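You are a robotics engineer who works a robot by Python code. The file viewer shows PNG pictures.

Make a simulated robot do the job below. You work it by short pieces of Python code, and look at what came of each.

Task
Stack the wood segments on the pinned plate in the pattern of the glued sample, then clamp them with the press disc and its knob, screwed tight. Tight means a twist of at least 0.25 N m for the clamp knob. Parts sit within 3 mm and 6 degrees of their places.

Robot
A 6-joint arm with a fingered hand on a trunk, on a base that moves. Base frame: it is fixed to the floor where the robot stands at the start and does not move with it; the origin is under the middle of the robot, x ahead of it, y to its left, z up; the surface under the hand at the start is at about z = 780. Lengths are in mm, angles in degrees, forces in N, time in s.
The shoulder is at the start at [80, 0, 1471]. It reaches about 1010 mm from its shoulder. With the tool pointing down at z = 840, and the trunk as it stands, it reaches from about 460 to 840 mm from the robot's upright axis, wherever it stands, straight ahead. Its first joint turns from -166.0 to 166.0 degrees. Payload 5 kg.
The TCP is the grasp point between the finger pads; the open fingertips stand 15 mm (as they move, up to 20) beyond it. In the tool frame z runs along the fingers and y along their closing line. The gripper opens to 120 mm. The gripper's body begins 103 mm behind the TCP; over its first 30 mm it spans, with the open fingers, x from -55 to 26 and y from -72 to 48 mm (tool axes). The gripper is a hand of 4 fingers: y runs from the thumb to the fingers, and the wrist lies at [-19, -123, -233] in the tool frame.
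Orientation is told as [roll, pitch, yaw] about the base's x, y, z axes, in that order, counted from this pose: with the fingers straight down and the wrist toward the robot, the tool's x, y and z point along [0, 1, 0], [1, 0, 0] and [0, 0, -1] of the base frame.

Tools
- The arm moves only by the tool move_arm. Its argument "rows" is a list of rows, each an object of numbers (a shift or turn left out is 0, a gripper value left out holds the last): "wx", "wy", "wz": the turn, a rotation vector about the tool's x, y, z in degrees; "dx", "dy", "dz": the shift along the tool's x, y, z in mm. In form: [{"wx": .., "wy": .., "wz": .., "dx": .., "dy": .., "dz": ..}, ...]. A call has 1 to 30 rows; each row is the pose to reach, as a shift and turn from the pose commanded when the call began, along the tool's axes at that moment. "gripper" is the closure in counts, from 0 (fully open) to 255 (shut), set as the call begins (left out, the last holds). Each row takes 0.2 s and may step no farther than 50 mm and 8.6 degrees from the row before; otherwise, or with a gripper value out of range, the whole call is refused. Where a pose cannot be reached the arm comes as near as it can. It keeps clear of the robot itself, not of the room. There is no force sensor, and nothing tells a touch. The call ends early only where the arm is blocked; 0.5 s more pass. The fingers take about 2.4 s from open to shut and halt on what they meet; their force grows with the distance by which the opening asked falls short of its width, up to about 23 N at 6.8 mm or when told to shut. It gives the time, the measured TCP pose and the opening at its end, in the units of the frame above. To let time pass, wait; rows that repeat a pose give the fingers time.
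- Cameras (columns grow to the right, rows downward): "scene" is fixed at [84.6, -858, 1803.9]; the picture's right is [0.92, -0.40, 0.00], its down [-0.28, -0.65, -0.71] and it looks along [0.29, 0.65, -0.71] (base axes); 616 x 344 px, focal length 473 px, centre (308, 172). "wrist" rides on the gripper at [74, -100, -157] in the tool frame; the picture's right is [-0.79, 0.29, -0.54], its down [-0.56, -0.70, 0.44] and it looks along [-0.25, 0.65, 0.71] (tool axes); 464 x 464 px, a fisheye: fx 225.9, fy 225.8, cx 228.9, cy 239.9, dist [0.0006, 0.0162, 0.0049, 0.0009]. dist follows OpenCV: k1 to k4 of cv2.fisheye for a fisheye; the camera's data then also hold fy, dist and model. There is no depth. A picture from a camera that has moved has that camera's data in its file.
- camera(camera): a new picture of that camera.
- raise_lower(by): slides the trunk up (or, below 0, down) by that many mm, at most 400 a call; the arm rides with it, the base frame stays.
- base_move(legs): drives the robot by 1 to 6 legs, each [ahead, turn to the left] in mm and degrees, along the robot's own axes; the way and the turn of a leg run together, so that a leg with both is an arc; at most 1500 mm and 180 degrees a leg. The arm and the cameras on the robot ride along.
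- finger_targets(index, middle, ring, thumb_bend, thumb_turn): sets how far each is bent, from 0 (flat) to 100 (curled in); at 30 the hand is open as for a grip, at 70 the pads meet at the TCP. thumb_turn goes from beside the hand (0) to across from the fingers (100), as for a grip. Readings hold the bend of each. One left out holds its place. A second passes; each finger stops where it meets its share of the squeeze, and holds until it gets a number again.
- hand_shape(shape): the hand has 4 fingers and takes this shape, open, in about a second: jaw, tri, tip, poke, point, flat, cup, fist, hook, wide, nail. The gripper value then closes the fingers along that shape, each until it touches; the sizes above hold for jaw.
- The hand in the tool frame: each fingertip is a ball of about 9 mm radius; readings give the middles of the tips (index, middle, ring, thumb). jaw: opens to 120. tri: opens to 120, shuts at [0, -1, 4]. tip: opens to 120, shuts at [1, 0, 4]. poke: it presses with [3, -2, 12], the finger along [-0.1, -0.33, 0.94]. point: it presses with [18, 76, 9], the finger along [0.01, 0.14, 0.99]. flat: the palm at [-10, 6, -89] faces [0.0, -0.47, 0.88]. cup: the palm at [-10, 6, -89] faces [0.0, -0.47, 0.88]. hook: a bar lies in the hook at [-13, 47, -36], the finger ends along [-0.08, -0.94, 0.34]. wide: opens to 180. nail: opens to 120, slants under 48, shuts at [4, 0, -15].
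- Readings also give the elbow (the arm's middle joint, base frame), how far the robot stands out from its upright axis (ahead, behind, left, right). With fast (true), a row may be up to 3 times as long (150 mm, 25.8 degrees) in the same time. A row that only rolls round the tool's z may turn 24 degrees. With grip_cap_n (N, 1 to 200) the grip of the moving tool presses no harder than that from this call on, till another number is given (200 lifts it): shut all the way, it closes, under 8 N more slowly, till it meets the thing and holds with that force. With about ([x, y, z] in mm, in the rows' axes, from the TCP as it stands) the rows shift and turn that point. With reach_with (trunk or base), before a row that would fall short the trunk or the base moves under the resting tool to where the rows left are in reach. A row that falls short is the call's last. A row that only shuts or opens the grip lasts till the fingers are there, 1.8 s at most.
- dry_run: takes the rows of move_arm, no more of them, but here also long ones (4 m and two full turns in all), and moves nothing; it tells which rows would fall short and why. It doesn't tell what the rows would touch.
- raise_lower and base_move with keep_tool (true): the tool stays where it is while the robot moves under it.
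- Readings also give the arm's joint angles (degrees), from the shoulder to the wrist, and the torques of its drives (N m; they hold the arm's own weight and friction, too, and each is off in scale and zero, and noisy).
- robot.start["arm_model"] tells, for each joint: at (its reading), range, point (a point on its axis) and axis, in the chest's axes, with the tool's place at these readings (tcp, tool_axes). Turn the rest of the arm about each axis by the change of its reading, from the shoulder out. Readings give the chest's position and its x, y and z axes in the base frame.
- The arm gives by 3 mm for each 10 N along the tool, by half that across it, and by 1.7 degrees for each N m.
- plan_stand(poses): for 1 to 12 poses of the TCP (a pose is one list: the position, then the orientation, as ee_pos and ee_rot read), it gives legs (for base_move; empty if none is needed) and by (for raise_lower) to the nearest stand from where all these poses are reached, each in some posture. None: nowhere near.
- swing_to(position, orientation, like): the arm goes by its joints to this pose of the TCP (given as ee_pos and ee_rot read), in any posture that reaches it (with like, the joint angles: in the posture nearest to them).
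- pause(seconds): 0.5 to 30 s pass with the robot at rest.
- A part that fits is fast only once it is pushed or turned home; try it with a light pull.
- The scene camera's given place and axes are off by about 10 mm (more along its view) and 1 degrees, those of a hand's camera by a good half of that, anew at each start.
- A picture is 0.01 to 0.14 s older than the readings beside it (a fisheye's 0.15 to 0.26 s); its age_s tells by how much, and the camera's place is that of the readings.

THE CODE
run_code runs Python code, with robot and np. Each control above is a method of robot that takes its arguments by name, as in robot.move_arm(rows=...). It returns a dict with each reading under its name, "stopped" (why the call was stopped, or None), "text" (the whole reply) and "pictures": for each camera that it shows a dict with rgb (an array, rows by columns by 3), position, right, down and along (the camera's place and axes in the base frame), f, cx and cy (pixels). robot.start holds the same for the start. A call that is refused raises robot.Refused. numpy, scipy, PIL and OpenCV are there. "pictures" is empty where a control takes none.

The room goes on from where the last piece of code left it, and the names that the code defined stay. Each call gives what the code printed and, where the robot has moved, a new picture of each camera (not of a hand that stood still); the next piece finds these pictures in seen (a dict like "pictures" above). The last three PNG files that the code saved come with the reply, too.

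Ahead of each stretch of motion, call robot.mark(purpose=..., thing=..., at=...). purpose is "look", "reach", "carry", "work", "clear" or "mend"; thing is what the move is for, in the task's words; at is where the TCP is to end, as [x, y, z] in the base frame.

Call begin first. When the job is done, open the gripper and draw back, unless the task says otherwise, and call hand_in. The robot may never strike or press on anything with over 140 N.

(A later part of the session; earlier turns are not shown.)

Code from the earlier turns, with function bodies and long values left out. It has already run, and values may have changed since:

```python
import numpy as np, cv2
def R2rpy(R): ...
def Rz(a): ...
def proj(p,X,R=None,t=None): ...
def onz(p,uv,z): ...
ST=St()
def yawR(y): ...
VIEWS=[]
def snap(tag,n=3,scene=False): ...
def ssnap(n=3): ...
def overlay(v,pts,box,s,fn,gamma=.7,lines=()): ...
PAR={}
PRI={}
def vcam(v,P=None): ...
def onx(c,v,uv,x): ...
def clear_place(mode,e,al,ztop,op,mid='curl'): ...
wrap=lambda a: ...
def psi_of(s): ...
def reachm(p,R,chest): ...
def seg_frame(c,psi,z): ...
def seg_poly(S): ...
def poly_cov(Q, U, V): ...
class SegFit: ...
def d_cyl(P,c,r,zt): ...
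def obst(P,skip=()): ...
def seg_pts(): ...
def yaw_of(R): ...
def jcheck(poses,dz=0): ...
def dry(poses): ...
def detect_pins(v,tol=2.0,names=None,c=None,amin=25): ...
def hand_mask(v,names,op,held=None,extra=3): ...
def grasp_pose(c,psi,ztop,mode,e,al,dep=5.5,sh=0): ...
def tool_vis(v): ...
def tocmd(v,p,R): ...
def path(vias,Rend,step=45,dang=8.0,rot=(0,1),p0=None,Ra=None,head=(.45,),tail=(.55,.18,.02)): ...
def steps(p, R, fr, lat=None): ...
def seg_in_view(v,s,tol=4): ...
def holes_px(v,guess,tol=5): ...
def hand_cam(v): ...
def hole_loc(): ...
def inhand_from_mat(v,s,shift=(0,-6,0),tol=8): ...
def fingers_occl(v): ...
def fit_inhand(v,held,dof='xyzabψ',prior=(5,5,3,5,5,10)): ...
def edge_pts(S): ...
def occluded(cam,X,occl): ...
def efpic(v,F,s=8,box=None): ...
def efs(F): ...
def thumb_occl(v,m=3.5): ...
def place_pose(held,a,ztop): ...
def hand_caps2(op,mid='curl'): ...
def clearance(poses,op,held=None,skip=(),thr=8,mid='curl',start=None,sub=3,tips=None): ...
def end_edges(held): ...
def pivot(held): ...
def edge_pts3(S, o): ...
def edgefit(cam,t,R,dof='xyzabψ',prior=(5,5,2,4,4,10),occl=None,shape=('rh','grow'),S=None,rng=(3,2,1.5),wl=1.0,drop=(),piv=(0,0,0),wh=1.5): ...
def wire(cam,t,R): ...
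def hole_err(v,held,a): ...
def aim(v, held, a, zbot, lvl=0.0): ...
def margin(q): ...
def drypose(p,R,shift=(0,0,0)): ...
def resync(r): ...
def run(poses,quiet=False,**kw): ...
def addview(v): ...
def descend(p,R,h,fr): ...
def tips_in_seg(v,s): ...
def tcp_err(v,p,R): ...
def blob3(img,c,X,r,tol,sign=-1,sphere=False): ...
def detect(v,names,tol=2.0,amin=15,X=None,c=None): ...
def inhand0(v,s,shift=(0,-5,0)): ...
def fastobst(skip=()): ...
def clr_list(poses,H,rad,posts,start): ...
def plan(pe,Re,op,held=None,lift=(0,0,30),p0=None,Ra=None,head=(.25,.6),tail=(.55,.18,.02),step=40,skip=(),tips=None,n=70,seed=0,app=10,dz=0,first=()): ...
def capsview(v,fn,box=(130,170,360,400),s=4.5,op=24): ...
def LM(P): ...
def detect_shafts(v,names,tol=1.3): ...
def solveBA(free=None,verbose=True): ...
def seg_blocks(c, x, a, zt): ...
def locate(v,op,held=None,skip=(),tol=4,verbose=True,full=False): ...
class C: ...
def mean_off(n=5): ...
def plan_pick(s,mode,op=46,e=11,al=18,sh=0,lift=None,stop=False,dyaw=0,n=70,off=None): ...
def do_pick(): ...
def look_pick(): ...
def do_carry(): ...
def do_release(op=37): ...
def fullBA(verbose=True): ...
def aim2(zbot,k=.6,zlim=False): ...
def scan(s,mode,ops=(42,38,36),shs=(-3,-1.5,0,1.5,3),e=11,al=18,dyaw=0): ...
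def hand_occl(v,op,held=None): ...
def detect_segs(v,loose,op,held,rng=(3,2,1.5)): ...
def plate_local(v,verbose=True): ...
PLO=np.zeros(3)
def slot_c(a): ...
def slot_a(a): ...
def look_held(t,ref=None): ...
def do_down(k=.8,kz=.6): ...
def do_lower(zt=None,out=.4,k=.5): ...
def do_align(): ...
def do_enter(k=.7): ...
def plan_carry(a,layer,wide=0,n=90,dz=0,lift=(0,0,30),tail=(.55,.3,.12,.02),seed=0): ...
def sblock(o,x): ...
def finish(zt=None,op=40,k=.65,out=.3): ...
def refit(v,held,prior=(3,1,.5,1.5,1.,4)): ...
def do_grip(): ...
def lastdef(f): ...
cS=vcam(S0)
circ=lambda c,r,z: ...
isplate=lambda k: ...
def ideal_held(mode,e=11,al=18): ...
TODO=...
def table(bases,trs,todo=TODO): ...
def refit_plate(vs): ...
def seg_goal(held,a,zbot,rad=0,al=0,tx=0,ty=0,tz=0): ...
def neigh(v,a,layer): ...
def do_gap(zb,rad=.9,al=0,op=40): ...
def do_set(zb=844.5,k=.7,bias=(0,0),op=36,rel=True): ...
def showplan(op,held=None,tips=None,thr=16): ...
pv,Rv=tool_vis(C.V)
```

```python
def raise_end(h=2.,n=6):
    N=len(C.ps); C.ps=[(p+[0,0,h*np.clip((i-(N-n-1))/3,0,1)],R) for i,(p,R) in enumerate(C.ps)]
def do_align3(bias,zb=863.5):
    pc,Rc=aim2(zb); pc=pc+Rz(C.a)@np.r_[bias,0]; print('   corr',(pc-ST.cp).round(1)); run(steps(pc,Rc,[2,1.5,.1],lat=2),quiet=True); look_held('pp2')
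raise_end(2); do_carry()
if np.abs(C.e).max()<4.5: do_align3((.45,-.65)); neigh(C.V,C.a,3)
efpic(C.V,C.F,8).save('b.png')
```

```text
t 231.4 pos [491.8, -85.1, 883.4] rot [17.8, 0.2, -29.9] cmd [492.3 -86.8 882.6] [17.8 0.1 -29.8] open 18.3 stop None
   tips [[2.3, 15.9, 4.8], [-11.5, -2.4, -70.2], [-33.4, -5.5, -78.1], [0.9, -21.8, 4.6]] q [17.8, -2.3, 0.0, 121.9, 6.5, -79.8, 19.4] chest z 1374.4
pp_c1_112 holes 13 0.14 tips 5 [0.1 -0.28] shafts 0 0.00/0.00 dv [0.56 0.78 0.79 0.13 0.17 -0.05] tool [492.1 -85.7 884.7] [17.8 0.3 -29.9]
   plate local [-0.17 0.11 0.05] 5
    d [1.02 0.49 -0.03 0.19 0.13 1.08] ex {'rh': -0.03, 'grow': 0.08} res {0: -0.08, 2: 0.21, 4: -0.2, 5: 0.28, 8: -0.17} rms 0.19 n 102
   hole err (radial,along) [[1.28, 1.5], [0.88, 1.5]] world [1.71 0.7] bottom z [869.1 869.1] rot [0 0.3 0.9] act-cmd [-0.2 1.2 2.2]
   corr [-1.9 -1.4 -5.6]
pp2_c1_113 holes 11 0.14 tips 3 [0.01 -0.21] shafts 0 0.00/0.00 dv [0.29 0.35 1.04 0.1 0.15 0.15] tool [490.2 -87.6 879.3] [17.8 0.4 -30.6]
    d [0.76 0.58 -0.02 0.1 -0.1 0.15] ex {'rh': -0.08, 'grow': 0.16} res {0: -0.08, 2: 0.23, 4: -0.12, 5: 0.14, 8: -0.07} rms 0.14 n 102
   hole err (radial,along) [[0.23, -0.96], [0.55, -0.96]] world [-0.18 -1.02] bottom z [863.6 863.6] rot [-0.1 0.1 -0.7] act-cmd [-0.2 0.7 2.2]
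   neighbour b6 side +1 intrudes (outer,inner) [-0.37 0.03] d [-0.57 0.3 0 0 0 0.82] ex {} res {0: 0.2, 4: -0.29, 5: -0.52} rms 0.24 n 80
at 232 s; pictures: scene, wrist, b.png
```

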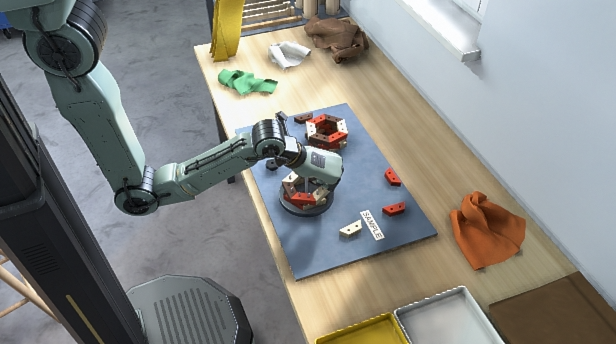

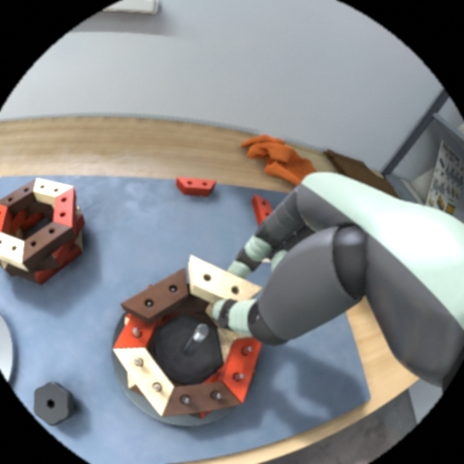

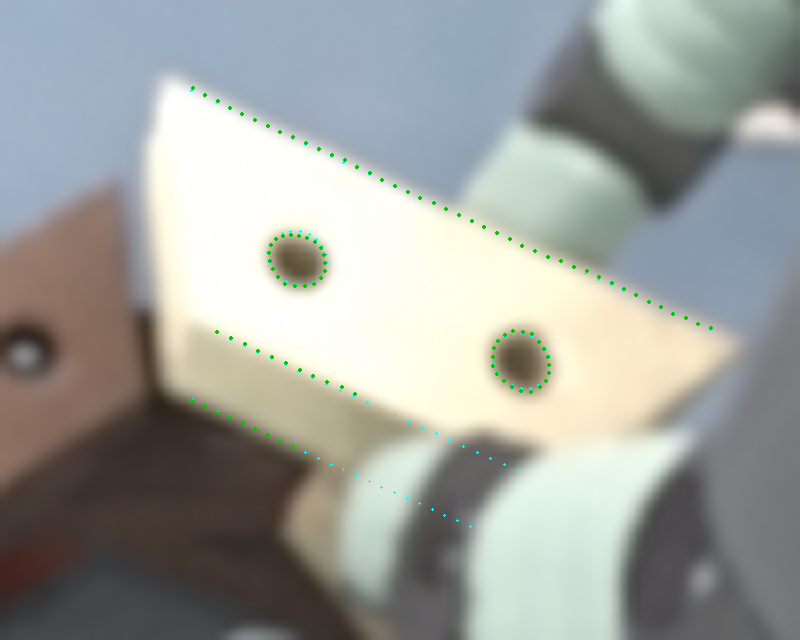

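```python
if do_set(844.5,.8,bias=(.4,-.6),op=38):
    PLO[:]=0; scan('r4','T',ops=(44,),shs=(-1,0,1),e=10.5)
    plan_pick('r4','T',op=44,e=10.5,al=18,sh=0,stop=False,off=mean_off(7),n=150,lift=yawR(yaw_of(ST.cR))[:,0]*-4+[0,0,32]); showplan(44)
```

```text
corr [0.4 0.1 -19.1]
dn_c1_114 holes 12 0.14 tips 4 [0.01 -0.24] shafts 0 0.00/0.00 dv [-1.3 -0.31 1.18 0.12 0.28 0.02] tool [490.4 -87.9 859.9] [17.8 0.4 -30.1]
    d [-0.17 0.72 0.13 4.87 0.19 1.25] ex {'rh': 0.02, 'grow': 0.05} res {0: -0.13, 2: 0.39, 4: -0.04, 5: 0.07, 8: -0.1} rms 0.14 n 103
   hole err (radial,along) [[0.31, 0.57], [-0.13, 0.48]] world [0.36 0.4] bottom z [844.2 846.3] rot [4.8 0.4 1] act-cmd [-0.4 0.2 1.9]
NOT released False
at 234 s; pictures: scene, wrist, c.png
```

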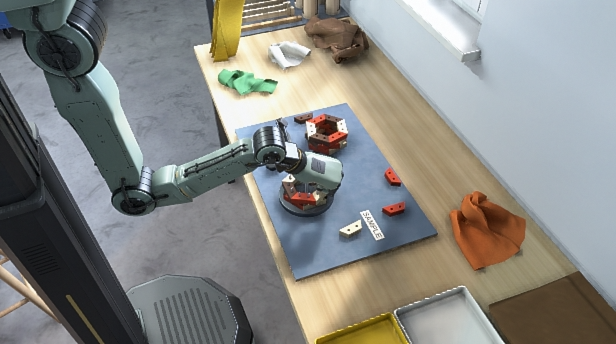

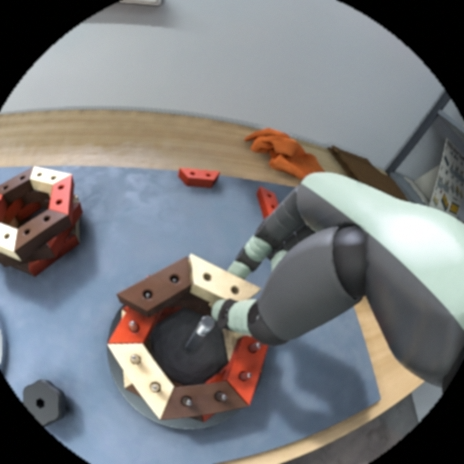

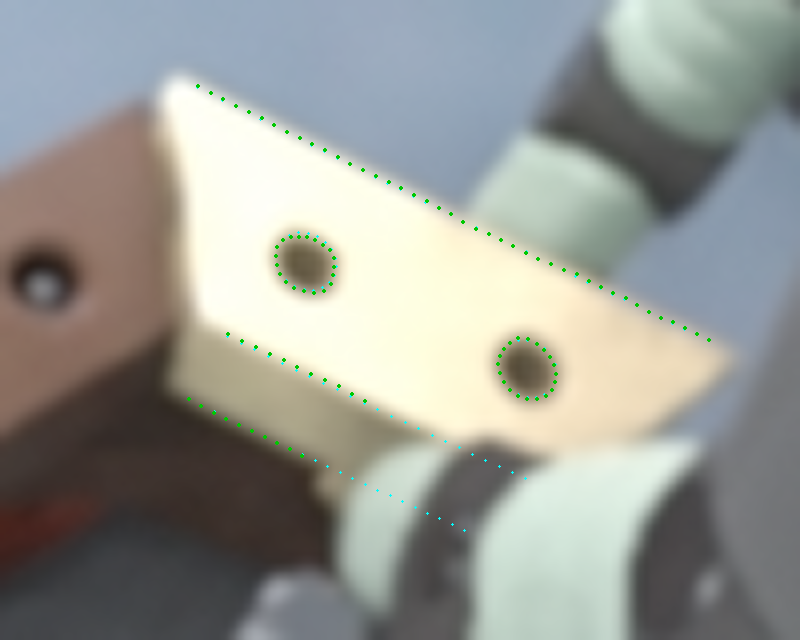

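```python
do_release(38)
def seat(v,a,zt,op=40):
    t,R=seg_frame(slot_c(a),slot_a(a),zt); G=edgefit(vcam(v),t,R,'xyzabψ',prior=(.7,.7,4,4,4,2),drop=(4,5),rng=(3,2,1.5),shape=(),occl=hand_occl(v,op)); print('   seat',efs(G))
seat(C.V,C.a,860.5)
PLO[:]=0; scan('r4','T',ops=(44,),shs=(-1,0,1),e=10.5)
plan_pick('r4','T',op=44,e=10.5,al=18,sh=0,stop=False,off=mean_off(7),n=150,lift=yawR(yaw_of(ST.cR))[:,0]*-4+[0,0,32]); showplan(44)
```

```text
t 235.6 pos [490.6, -87.6, 858.1] rot [17.8, 0.2, -30.2] cmd [490.8 -88.1 857.9] [17.8 0.1 -30] open 37.7 stop None
   tips [[-0.4, 28.4, 5.3], [-11.2, -5.0, -56.4], [-33.1, -8.7, -67.2], [-0.5, -29.3, 4.3]] q [18.0, -3.7, 0.0, 118.9, 6.5, -75.4, 19.1] chest z 1374.4
rel_c1_115 holes 11 0.16 tips 3 [-0.05 -0.37] shafts 1 0.25/0.25 dv [-1.04 0.05 -0.08 0.09 0.23 0.03] tool [490.7 -87.7 858.1] [17.8 0.4 -30.2]
   seat d [-0.26 -0 2.09 0.56 -0.37 0.36] ex {} res {0: -0.02, 2: -0.03, 8: -0.08} rms 0.08 n 76
r4 44 -1: | 0:r4=8.5 | 1:r4=7.5
   plan rows 11 clear [6 8 14 21 22 35 55 76 32 19 16] joints (np.float64(20.1), 0, np.float64(9.8), array([19, 32, 64, 27, -64, -15]))
   at grasp {'r4': (8.5, 'th', 2)} rows 18 (np.float64(20.1), 0, np.float64(9.8), array([19, 32, 60, 28, -61, -17])) every row is in reach
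[[490.0, -90.0, 863.0], [489.0, -91.0, 877.0], [497.0, -94.0, 893.0], [524.0, -100.0, 895.0], [556.0, -102.0, 893.0], [588.0, -103.0, 886.0], [618.0, -104.0, 877.0], [648.0, -105.0, 866.0], [678.0, -106.0, 853.0], [697.0, -108.0, 838.0], [705.0, -109.0, 830.0], [705.0, -109.0, 824.0], [705.0, -109.0, 818.0], [705.0, -109.0, 813.0], [705.0, -109.0, 809.0], [705.0, -109.0, 807.0], [705.0, -109.0, 806.0], [705.0, -109.0, 806.0]]
{'rod': (8.0, 'th', 0), 'pins': (12.2, 'th', 0), 'placed': (5.2, 'th', 0), 'r4': (8.4, 'th', 17)}
at 236 s; pictures: scene, wrist, c.png
```

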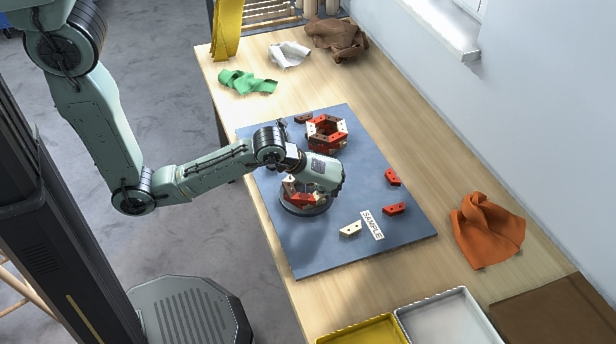

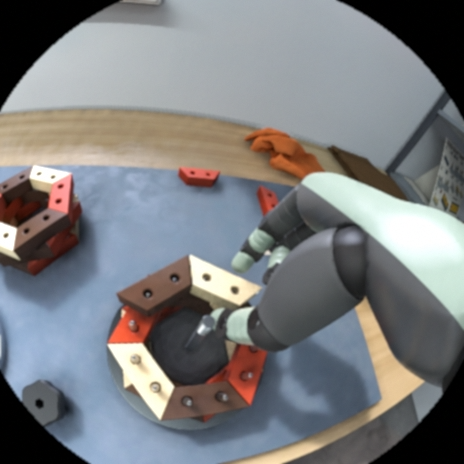

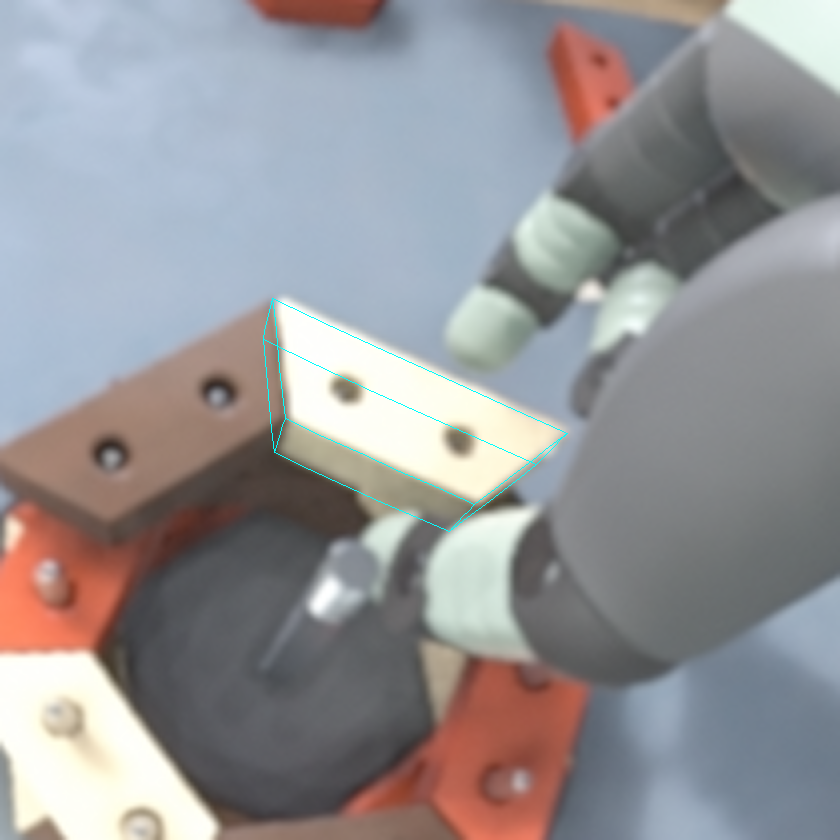

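```python
do_pick()
pv,Rv=tool_vis(C.V)
if np.abs(pv-C.p).max()<3.2:
    do_grip(); plan_carry(-92,3,n=200,lift=(0,0,30)); raise_end(2); showplan(24,C.held,C.V['tips'],20)
Sn=ssnap(5); overlay(Sn,[],(270,155,345,225),13,'b.png',.8)
```

```text
t 239.7 pos [705.3, -107.6, 808.2] rot [17.9, 0.0, -2.9] cmd [704.9 -109.1 805.7] [17.9 -0.2 -2.8] open 43.8 stop None
   tips [[0.7, 30.5, 4.2], [-11.2, -3.7, -56.1], [-33.7, -8.5, -64.4], [0.9, -31.9, 2.9]] q [19.2, 32.1, 0.0, 59.9, 27.4, -61.1, -16.8] chest z 1374.4
at_r4_116 holes 3 0.19 tips 0  shafts 0 0.00/0.00 dv [0.15 0.58 -0.63 -0.01 -0 0.3] tool [705.5 -110 806.6] [17.9 0 -2.7]
   {} [[32.3, -11.7, -5.7], [-30.1, -12.0, -4.4]] tcp err (x,y,up) [-1.4 1.1 -0.4] rot [-0.1 0 0]
t 241.8 pos [705.2, -107.5, 808.5] rot [17.9, 0.0, -2.9] cmd [704.9 -109.1 805.7] [17.9 -0.2 -2.8] open 17.9 stop None
   tips [[1.8, 13.3, 4.9], [-11.0, -3.2, -62.9], [-32.2, -7.9, -72.0], [-0.3, -23.5, 4.0]] q [19.2, 32.0, 0.0, 60.0, 27.4, -61.2, -16.8] chest z 1374.4
grip_r4_117 holes 1 0.02 tips 0  shafts 0 0.00/0.00 dv [0.48 0.92 -0.21 0.02 -0.01 -0] tool [705.8 -109.6 807.3] [17.9 0 -3]
   dz -0.73
   hole dist 25.28 turn -1.9 in hand [13.9 -4.3 2.7] 
    planar d [0.32 -0.06 0 0 0 -0.85] ex {'rh': 0.06, 'grow': 0.06} res {0: -0.08, 2: 0.07, 4: 0.08, 5: -0.09, 8: 0.22} rms 0.16 n 106 
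    free d [0.06 0.06 0.08 0.68 -1.39 0.45] ex {'rh': 0.04, 'grow': -0.09} res {0: -0.08, 2: 0.17, 4: 0.06, 5: -0.06, 8: -0.01} rms 0.14 n 106
   plan rows 16 clear [44 53 64 67 70 61 47 36 26 20 22 18 12 8 5 4] joints (np.float64(13.8), 13, np.float64(11.0), array([-4, -4, 123, -39, -101, 86]))
   every row is in reach
   down [(872, {}), (860.5, {'placed': (3.4, 'th', 0)})]
[[705.0, -109.0, 816.0], [705.0, -109.0, 832.0], [689.0, -109.0, 851.0], [664.0, -109.0, 860.0], [639.0, -109.0, 867.0], [613.0, -109.0, 874.0], [588.0, -110.0, 880.0], [562.0, -111.0, 886.0], [536.0, -112.0, 892.0], [510.0, -113.0, 897.0], [484.0, -114.0, 901.0], [458.0, -113.0, 901.0], [447.0, -107.0, 894.0], [442.0, -103.0, 887.0], [439.0, -101.0, 884.0], [439.0, -100.0, 883.0]]
{'rod': (10.9, 'th', 15), 'pins': (9.1, 'seg', 15), 'placed': (7.2, 'seg', 15)}
at 242 s; pictures: scene, wrist, a.png, b.png
```

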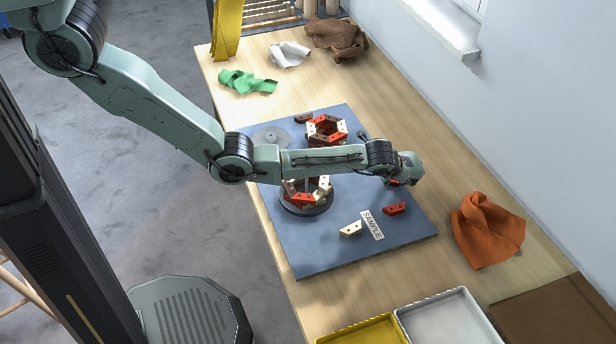

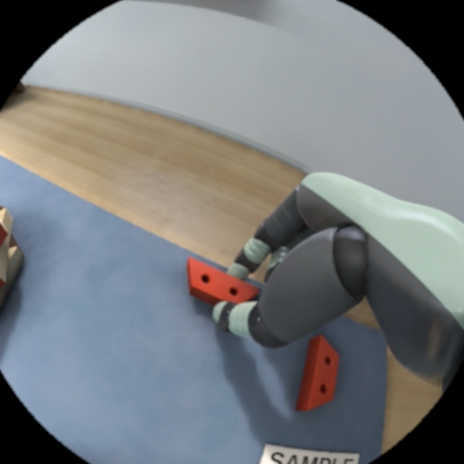

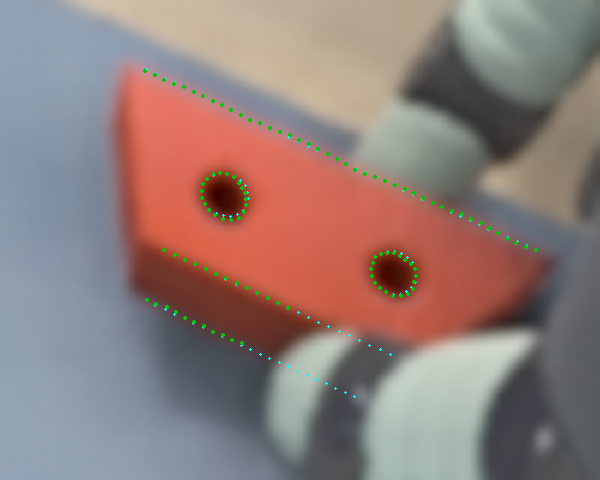

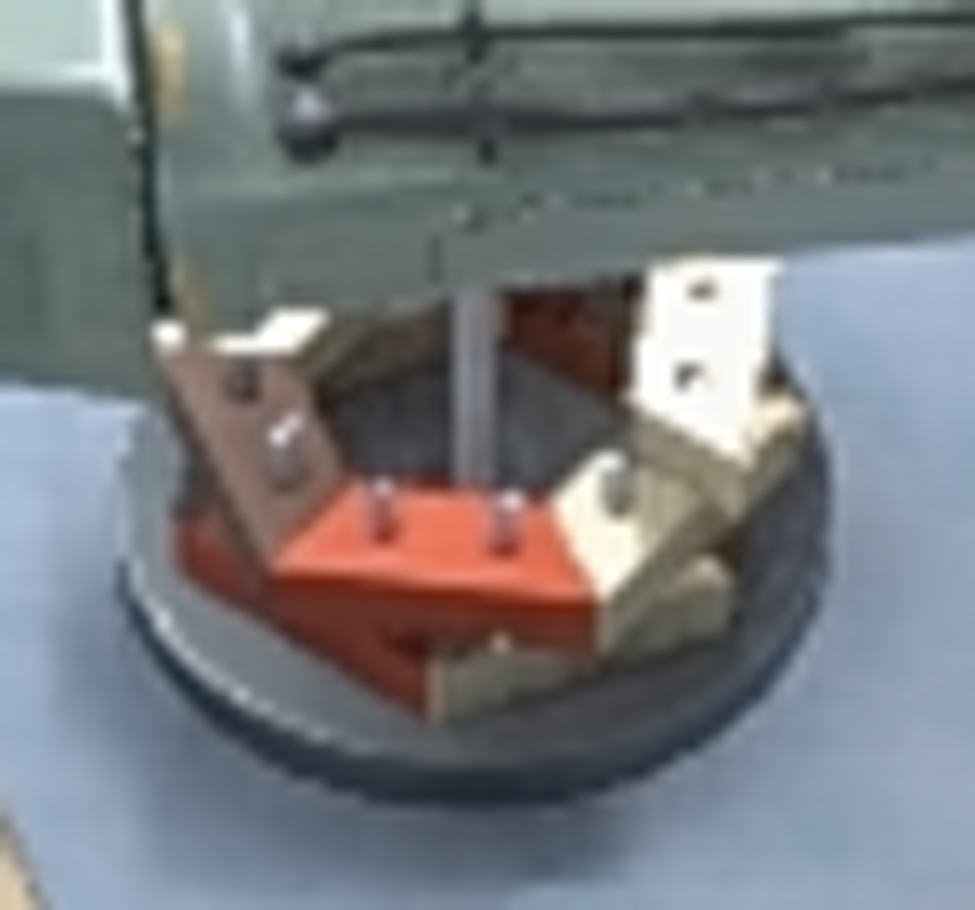

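```python
do_carry()
if np.abs(C.e).max()<4.5: do_align3((.45,-.6)); neigh(C.V,C.a,3)
efpic(C.V,C.F,8).save('b.png'); seat(C.V,-32,860.5,24); seat(C.V,28,860.5,24)
```

```text
t 245.4 pos [438.0, -97.8, 883.6] rot [17.6, -0.1, -89.8] cmd [438.8 -100.2 883.2] [17.8 -0.2 -89.8] open 19.1 stop None
   tips [[2.1, 15.0, 5.6], [-10.9, -3.3, -68.4], [-33.2, -5.4, -78.7], [1.0, -23.5, 3.0]] q [-4.1, -3.3, 0.0, 122.9, -39.2, -101.7, 85.4] chest z 1374.4
pp_r4_118 holes 4 0.31 tips 4 [-0.08 -0.15] shafts 0 0.00/0.00 dv [-0.38 -1.77 -0.01 0.15 0.01 -0.02] tool [437.6 -100.6 883.8] [17.6 -0 -89.8]
   plate local [-0.1 0.08 -0.01] 4
    d [0 0.31 -0.09 -0.32 -0.94 -0.21] ex {'rh': 0.01, 'grow': -0.06} res {0: -0.05, 2: 0.4, 4: 0.02, 5: -0.03, 8: 0.11} rms 0.14 n 99
   hole err (radial,along) [[0.82, -0.84], [0.96, -0.84]] world [-0.87 -0.86] bottom z [867.3 867] rot [-0.7 -1 -0.3] act-cmd [-1.2 -0.4 0.6]
   corr [0.3 0.4 -3.7]
pp2_r4_119 holes 4 0.18 tips 2 [-0.13 -0.25] shafts 0 0.00/0.00 dv [0.75 0.03 0.29 0.06 -0.04 0.01] tool [438.8 -100.3 881] [17.6 -0.1 -89.8]
    d [0.13 0.4 -0.07 -0.5 -0.9 -0.36] ex {'rh': -0.01, 'grow': -0.13} res {0: -0.03, 2: 0.35, 4: -0.02, 5: 0.03, 8: 0.25} rms 0.16 n 101
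   hole err (radial,along) [[0.51, 0.29], [0.71, 0.28]] world [0.26 -0.62] bottom z [864.6 864.2] rot [-0.8 -1 -0.4] act-cmd [-0.3 -0.4 1.5]
   neighbour c1 side +1 intrudes (outer,inner) [0.27 0.29] d [0.43 -0.59 0 0 0 0.04] ex {} res {0: -0.15, 4: 0.1, 5: -0.17} rms 0.16 n 81
   seat d [-0.06 -0.16 1.62 -0.1 0.14 -0.04] ex {} res {0: 0.01, 3: -0.01} rms 0.05 n 56
   seat d [-0.84 -0.3 1.69 0.17 0.88 -0.89] ex {} res {0: 0.05, 3: -0.07} rms 0.23 n 47
at 246 s; pictures: scene, wrist, b.png
```

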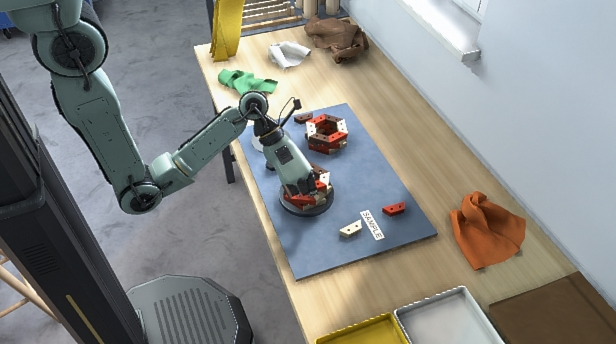

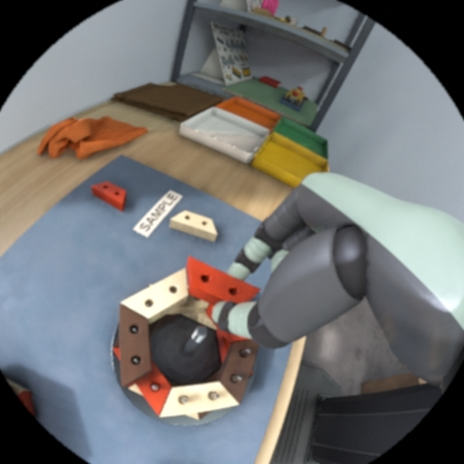

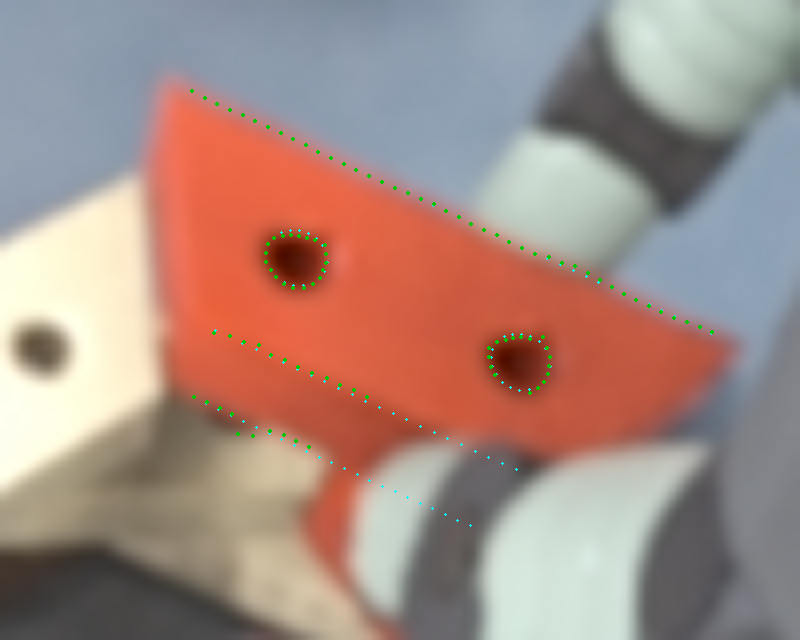

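```python
do_set(845.5,.8,bias=(.5,-.75),op=38)
```

```text
corr [-0.8 0 -18.9]
dn_r4_120 holes 4 0.23 tips 2 [-0.07 -0.17] shafts 1 -0.04/0.04 dv [-0.71 0.53 -0.18 0.09 0.01 -0.01] tool [437.1 -100 861.8] [17.6 -0.1 -89.3]
    d [0.11 0.31 0.13 0.5 -0.93 -1.81] ex {'rh': 0.07, 'grow': -0.25} res {0: -0.03, 2: 0.27, 4: 0.03, 5: -0.03, 8: 0.05} rms 0.12 n 103
   hole err (radial,along) [[0.51, -1.04], [1.29, -1.05]] world [-1.08 -0.86] bottom z [845.6 845.5] rot [-0.3 -1.9 -1.7] act-cmd [-1.2 -0.1 1.2]
t 249.9 pos [437.1, -99.4, 863.0] rot [17.6, -0.1, -89.3] cmd [438.3 -99.9 860.6] [17.8 -0.2 -89.1] open 39.1 stop None
   tips [[0.4, 29.3, 4.9], [-10.7, -5.1, -56.7], [-33.3, -8.2, -65.9], [0.0, -29.9, 4.5]] q [-4.0, -4.8, 0.0, 120.6, -38.5, -98.4, 87.4] chest z 1374.4
rel_r4_121 holes 4 0.31 tips 1 [-0.36 -0.38] shafts 1 0.01/0.01 dv [-0.67 0.51 -0.51 0.03 0.03 0.01] tool [436.6 -99.7 861.5] [17.6 -0.1 -89.3]
at 250 s; pictures: scene, wrist, c.png
```

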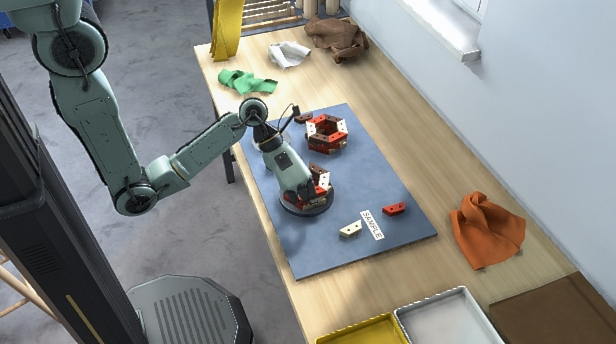

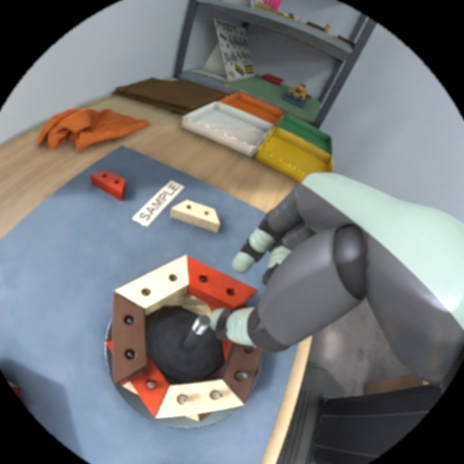

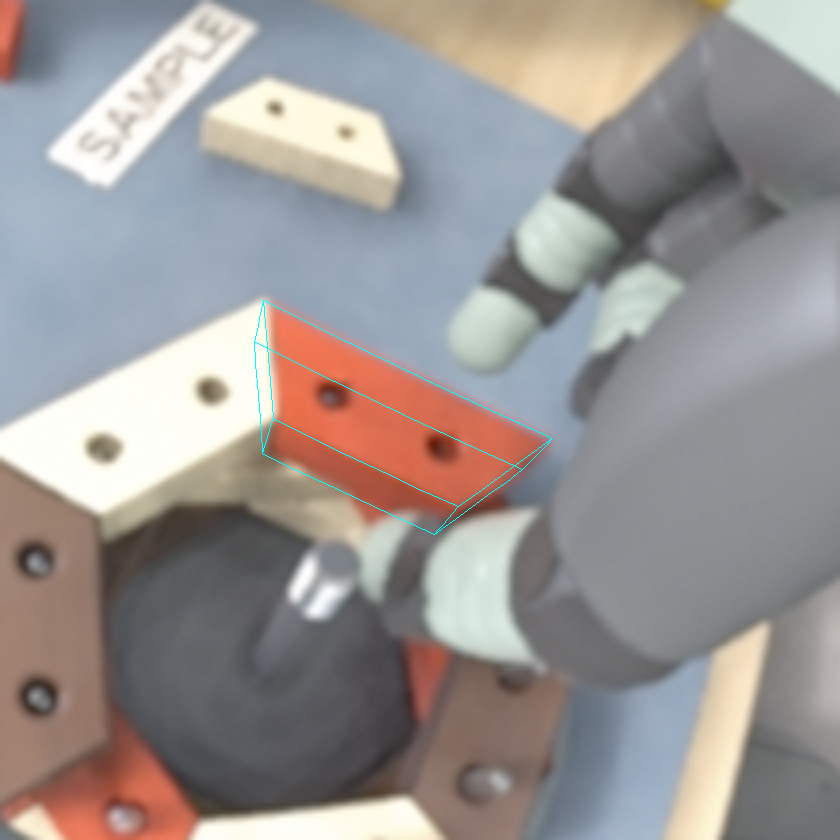

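```python
PLO[:]=0
print(lastdef('reachm')); print(lastdef('margin')); print(lastdef('yawR'))
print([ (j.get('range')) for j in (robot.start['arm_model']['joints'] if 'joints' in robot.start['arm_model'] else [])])
table((-95,-110,-125),(-97,-75,-50),[TODO[8],TODO[7],TODO[6]])
rod=np.r_[PAR['pl'][:2],900]
ys=np.arange(-180,181,15)
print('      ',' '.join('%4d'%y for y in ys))
for b in (-65,-100,-130):
    for t in (-97,-50,0,60):
        print(b,t,' '.join('%4.0f'%reachm(rod,yawR(y),np.array([b,0,1471.6+t]))[0] for y in ys))
```

```text
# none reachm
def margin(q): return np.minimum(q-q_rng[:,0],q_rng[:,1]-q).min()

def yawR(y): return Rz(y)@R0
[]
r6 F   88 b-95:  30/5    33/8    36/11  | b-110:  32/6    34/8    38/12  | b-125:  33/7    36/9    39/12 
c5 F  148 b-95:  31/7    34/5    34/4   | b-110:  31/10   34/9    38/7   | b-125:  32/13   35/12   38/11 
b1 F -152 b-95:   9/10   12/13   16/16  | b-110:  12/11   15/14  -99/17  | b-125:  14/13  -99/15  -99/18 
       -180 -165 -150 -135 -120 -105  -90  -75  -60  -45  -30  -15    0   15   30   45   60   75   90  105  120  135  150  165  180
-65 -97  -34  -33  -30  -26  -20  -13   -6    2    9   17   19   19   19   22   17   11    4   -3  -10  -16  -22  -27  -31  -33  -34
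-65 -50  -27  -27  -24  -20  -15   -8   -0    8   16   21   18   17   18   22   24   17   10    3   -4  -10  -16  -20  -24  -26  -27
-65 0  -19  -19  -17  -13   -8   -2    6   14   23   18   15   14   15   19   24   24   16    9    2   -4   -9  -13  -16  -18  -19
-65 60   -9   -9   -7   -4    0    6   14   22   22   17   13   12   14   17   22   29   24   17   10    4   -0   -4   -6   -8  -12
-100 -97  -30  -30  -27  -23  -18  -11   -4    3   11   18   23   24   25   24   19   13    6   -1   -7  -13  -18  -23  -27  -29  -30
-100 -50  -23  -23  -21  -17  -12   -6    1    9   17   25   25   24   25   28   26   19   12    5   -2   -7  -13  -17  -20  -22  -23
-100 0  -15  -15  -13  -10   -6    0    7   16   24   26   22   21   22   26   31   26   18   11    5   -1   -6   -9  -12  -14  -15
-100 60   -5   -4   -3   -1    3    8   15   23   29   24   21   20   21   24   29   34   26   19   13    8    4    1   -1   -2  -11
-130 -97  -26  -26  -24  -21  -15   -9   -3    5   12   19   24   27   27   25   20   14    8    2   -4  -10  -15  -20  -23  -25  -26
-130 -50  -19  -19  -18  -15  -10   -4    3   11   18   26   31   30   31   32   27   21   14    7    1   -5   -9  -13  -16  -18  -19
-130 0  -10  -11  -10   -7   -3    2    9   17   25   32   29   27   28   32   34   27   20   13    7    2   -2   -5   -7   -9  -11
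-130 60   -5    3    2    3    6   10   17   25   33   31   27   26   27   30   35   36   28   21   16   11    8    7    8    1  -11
at 250 s; pictures: none, as the robot has not moved
```

```python
scan('r6','F',ops=(42,),shs=(-1,0,1),e=11,al=18)
C.s,C.mode,C.op='r6','F',42
C.p,C.R=grasp_pose(PAR['r6'],psi_of('r6'),PAR['g'][0],'F',11,18); d,Q=mean_off(6); print(d.round(2)); C.pc,C.Rc=C.p+d,C.R@Q
DB=-54
goal=C.pc+[0,0,30]-np.array([DB,0,0]); print(goal,R2rpy(C.R))
Rb=yawR(yaw_of(ST.cR)); side=-1.5*Rb[:,0]
C.ps=plan(goal,C.Rc,42,lift=side*2+[0,-1,34],head=(.15,.35,.55,.7),tail=(.6,.25),first=[ST.cp+side*.5+[0,0,8]],n=150,app=6)
showplan(42,thr=25); print(dry(C.ps)[:30])
print(clearance([(goal+[k,0,0],C.R) for k in np.linspace(0,DB,12)],42,thr=40,skip=('mat',)))
```

```text
r6 42 -1:r6=8.2 | 0:r6=7.6 | 1:r6=6.6
[0.51 0.35 -1.02]
[692.81 -203.91 835.94] [18 0 -95.02]
   plan rows 12 clear [5 8 12 20 26 37 57 81 9999 31 25 25] joints (np.float64(13.2), 2, np.float64(11.1), array([7, 33, 63, -37, -79, 96]))
[[438.0, -100.0, 867.0], [436.0, -100.0, 881.0], [439.0, -108.0, 896.0], [453.0, -131.0, 898.0], [479.0, -161.0, 899.0], [514.0, -176.0, 894.0], [551.0, -187.0, 884.0], [587.0, -195.0, 873.0], [624.0, -201.0, 861.0], [661.0, -203.0, 848.0], [684.0, -204.0, 840.0], [693.0, -204.0, 836.0]]
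{'rod': (10.2, 'th', 0), 'pins': (11.1, 'th', 0), 'placed': (3.7, 'th', 0), 'r6': (24.9, 'th', 11)}
every row is in reach
fingerti
{'r6': (19.4, 'ix', 5)}
at 250 s; pictures: scene, wrist
```

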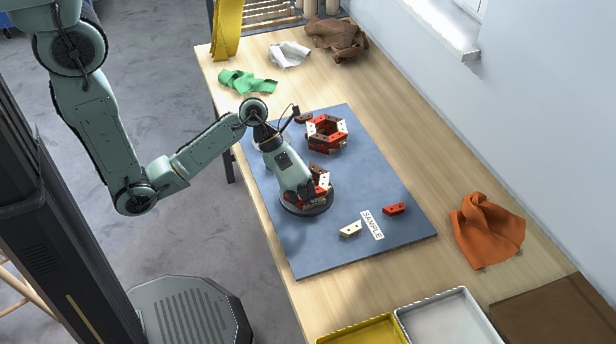

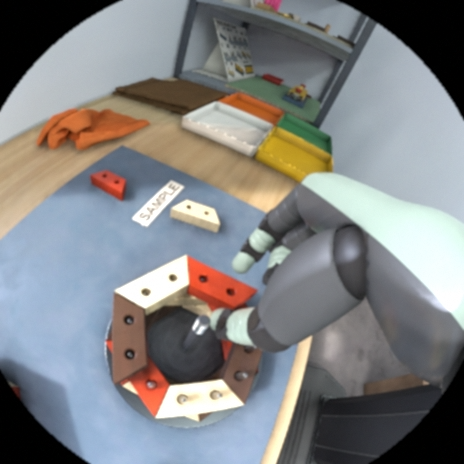

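```python
for px in [(63,322),(38,272)]:
    f=onz(cS,np.array(px,float),0); print(f.round(0),'dist from base at -118:',np.hypot(f[0]+118,f[1]).round(0))
Sn=ssnap(3); L=[proj(cS,circ([-63.5,0],r_,z)) for r_,z in((340,0),(300,250))]
overlay(Sn,[],(0,180,300,344),5,'a.png',.7,lines=L); print(ST.r['stands out'])
```

```text
[-445 378 0] dist from base at -118: 499.0
[-524 674 -0] dist from base at -118: 786.0
[529.0, 296.0, 338.0, 338.0]
at 250 s; pictures: a.png
```

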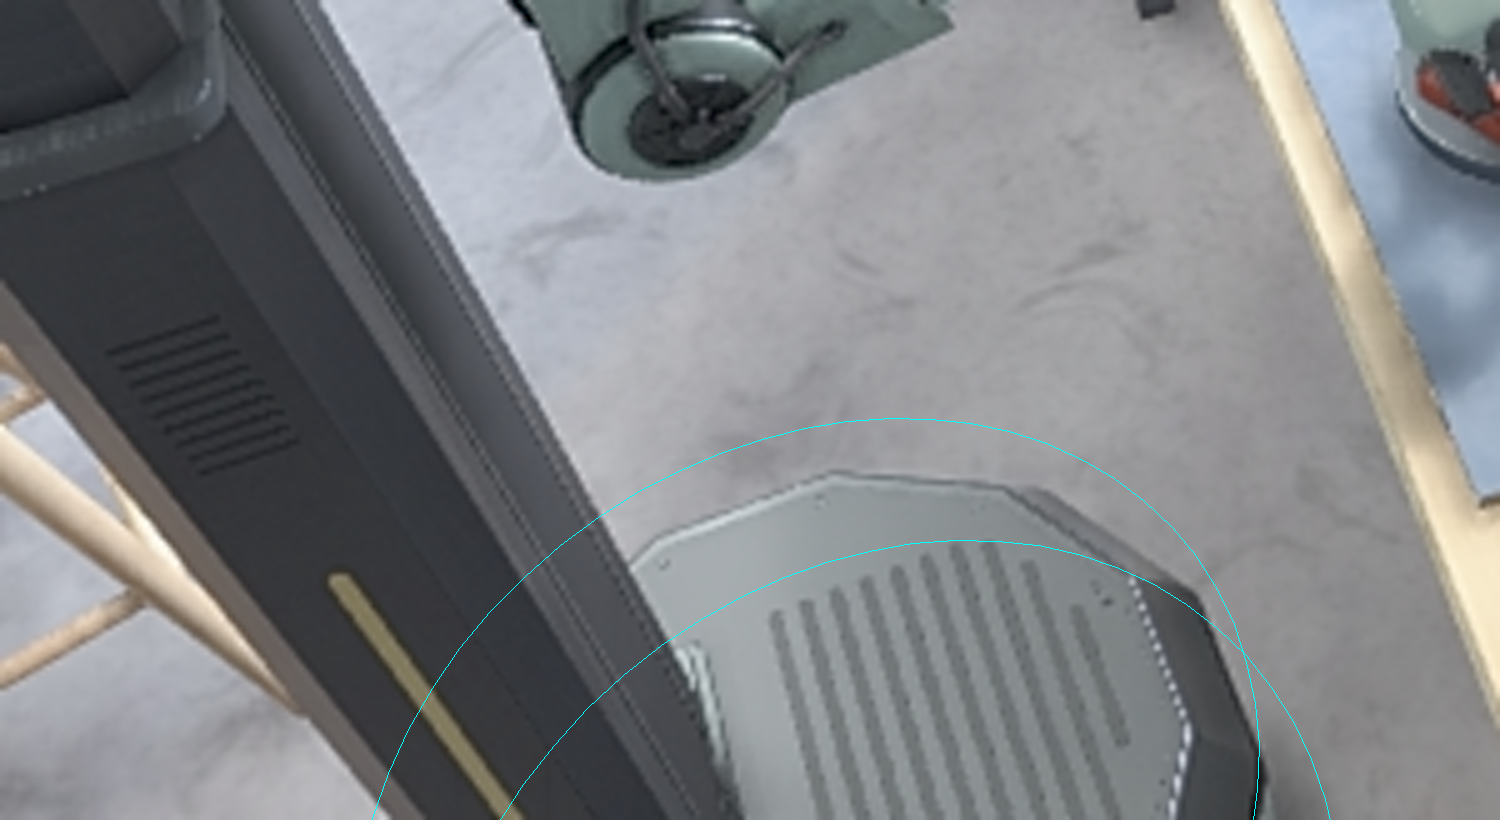

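```python
robot.mark(purpose='reach',thing='red wood segment',at=[float(x) for x in C.p])
run(C.ps)
r=robot.base_move(legs=[[DB,0]]); resync(r)
C.V=snap('at_r6_%d'%len(VIEWS)); addview(C.V); PRI['v_'+C.V['tag']]=(np.zeros(6),np.array([4,4,1.5,.2,.2,.3])); locate(C.V,42,skip=('r6',),tol=6); print(seg_in_view(C.V,'r6'),tips_in_seg(C.V,'r6'),tcp_err(C.V,C.p,C.R))
c=vcam(C.V); overlay(C.V,[],(60,180,330,420),4,'a.png',.7,lines=wire(c,*seg_frame(PAR['r6'],psi_of('r6'),PAR['g'][0])))
```

```text
t 252.8 pos [691.1, -204.4, 835.8] rot [17.7, -0.1, -94.8] cmd [692.8 -203.9 835.9] [18.1 -0.2 -94.9] open 38.8 stop None
   tips [[0.4, 29.3, 4.9], [-12.5, -3.9, -55.7], [-33.3, -8.2, -65.9], [0.0, -29.9, 4.5]] q [7.3, 32.9, 0.0, 63.0, -37.2, -79.1, 95.4] chest z 1374.4
t 254.3 pos [638.6, -204.6, 834.3] rot [17.7, -0.1, -94.8] cmd [638.6 -204.6 834.3] [17.7 -0.1 -94.8] open 38.8 stop None
   tips [[0.4, 29.3, 4.9], [-12.5, -3.9, -55.7], [-33.3, -8.2, -65.9], [0.0, -29.9, 4.5]] q [7.3, 32.9, 0.0, 62.9, -37.2, -78.9, 95.4] chest z 1375.5
   base [-111.7, -1.2, 0.2]
at_r6_122 holes 1 0.00 tips 0  shafts 0 0.00/0.00 dv [-0.46 -0.26 0.02 -0 0 -0] tool [636.6 -207 833.8] [17.8 -0.1 -94.7]
{} [[-32.9, 12.2, 20.8], [26.3, 13.0, 20.9]] tcp err (x,y,up) [-1.4 2.9 26.9] rot [-0.1 0.2 0.3]
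at 254 s; pictures: scene, wrist, a.png
```

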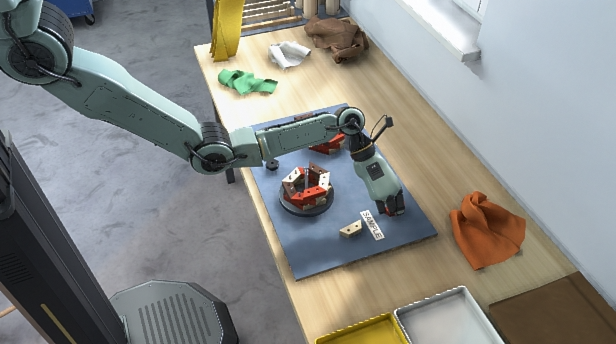

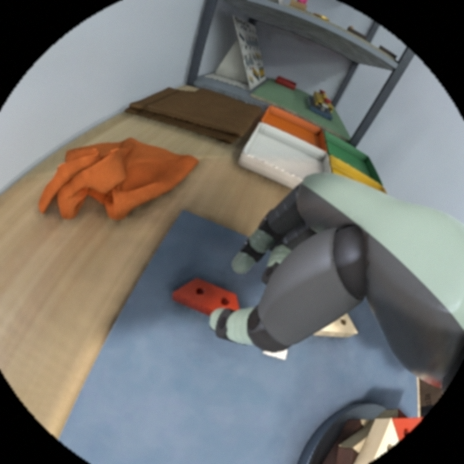

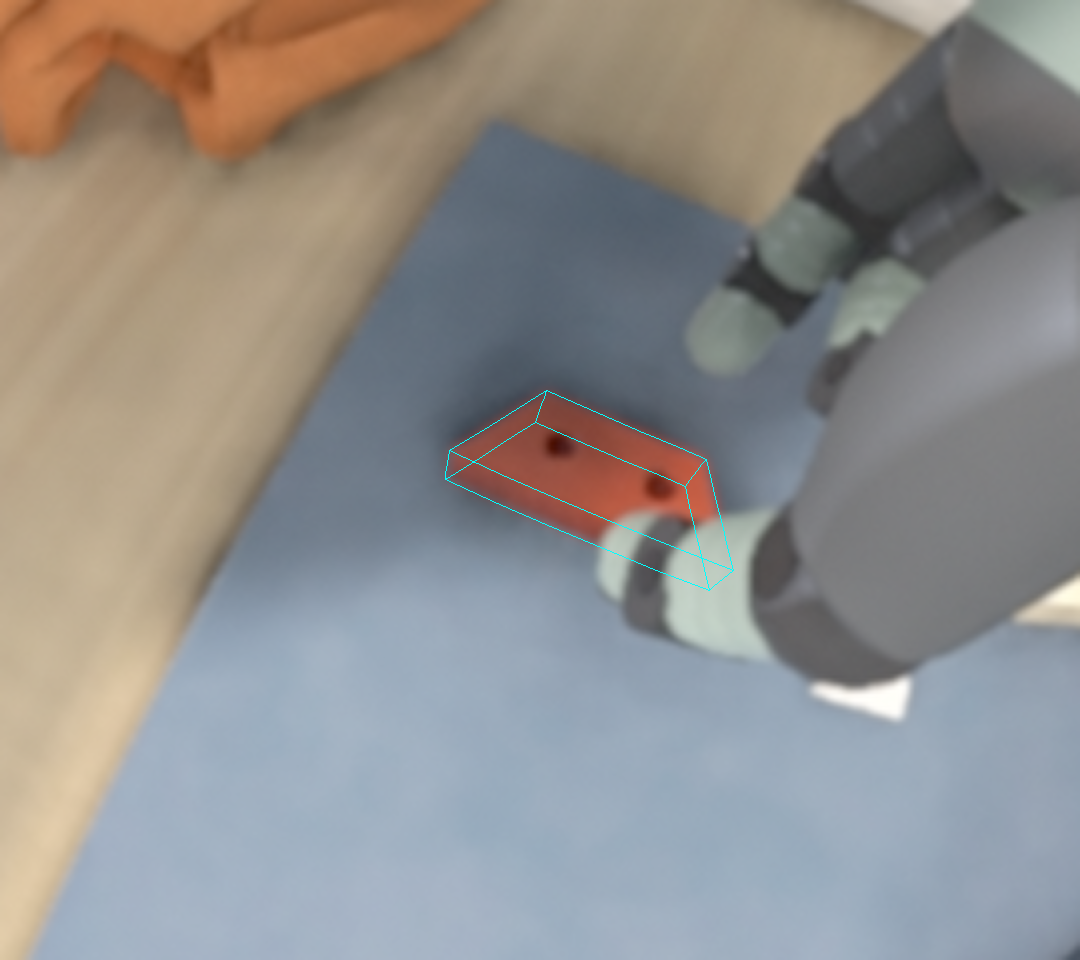

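```python
C.op=40; do_down()
pv,Rv=tool_vis(C.V)
if np.abs(pv-C.p).max()<3.2:
    do_grip(); plan_carry(88,3,wide=1.5,n=250,lift=(0,0,30)); raise_end(2.5); showplan(24,C.held,C.V['tips'],20)
```

```text
t 256.2 pos [640.0, -202.5, 808.5] rot [18.0, 0.0, -95.2] cmd [640 -202.2 806.8] [17.9 0 -95.1] open 38.8 stop None
   tips [[0.4, 29.3, 4.9], [-12.5, -3.9, -55.7], [-33.3, -8.2, -65.9], [0.0, -29.9, 4.5]] q [7.0, 33.7, 0.0, 57.2, -37.9, -75.3, 99.1] chest z 1373.3
at_r6_123 holes 2 0.22 tips 0  shafts 0 0.00/0.00 dv [1 0.21 0.29 0 0.05 0.12] tool [639.7 -203.5 807.6] [18.1 -0 -95.1]
   {} [[-29.1, 9.7, -5.5], [30.1, 10.1, -5.2]] tcp err (x,y,up) [1.3 -0.9 0.6] rot [-0 -0.1 -0.1]
t 258.1 pos [638.2, -201.2, 808.1] rot [18.1, 0.2, -95.0] cmd [640 -202.2 806.8] [17.9 0 -95.1] open 20.1 stop None
   tips [[1.6, 15.6, 4.8], [-11.1, -4.8, -61.7], [-32.7, -7.7, -71.3], [-0.1, -20.7, 2.5]] q [7.0, 33.6, 0.0, 57.2, -37.8, -75.2, 99.1] chest z 1373.3
grip_r6_124 holes 0 0.00 tips 0  shafts 0 0.00/0.00 dv [-0 0 0 0 0 0] tool [637.7 -203.5 806.7] [18.1 0.1 -95.1]
   dz 0.91
   hole dist 25.27 turn 0.3 in hand [11.6 -1.1 2.4] 
    planar d [-0.3 0.81 0 0 0 0.14] ex {'rh': 0.23, 'grow': 0.08} res {0: -0.03, 1: -0.23, 2: -0.11, 3: 0.29, 4: -0.22, 5: 0.02, 6: 0.33} rms 0.24 n 120 
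    free d [-0.08 0.05 0.03 1.53 1.87 -0.57] ex {'rh': 0.18, 'grow': 0.01} res {0: 0.26, 1: -0.19, 2: -0.09, 3: 0.07, 4: -0.1, 5: 0.05, 6: -0.02} rms 0.15 n 119
   plan rows 14 clear [47 57 72 94 75 47 33 29 23 14 9 6 5 5] joints (np.float64(3.3), 9, np.float64(8.6), array([-18, 8, 110, -44, -109, 98]))
   every row is in reach
   down [(872, {'rod': (3.9, 'ix', 0)}), (860.5, {'rod': (3.9, 'ix', 0), 'placed': (4.5, 'ix', 0)})]
[[640.0, -202.0, 817.0], [640.0, -202.0, 841.0], [627.0, -184.0, 870.0], [609.0, -159.0, 890.0], [589.0, -132.0, 905.0], [565.0, -104.0, 910.0], [541.0, -77.0, 910.0], [516.0, -50.0, 910.0], [490.0, -24.0, 911.0], [461.0, -0.0, 912.0], [447.0, 2.0, 901.0], [445.0, 0.0, 890.0], [444.0, -1.0, 885.0], [444.0, -1.0, 884.0]]
{'rod': (6.2, 'ix', 13), 'pins': (9.7, 'seg', 13), 'placed': (7.9, 'seg', 13)}
at 258 s; pictures: scene, wrist, a.png
```

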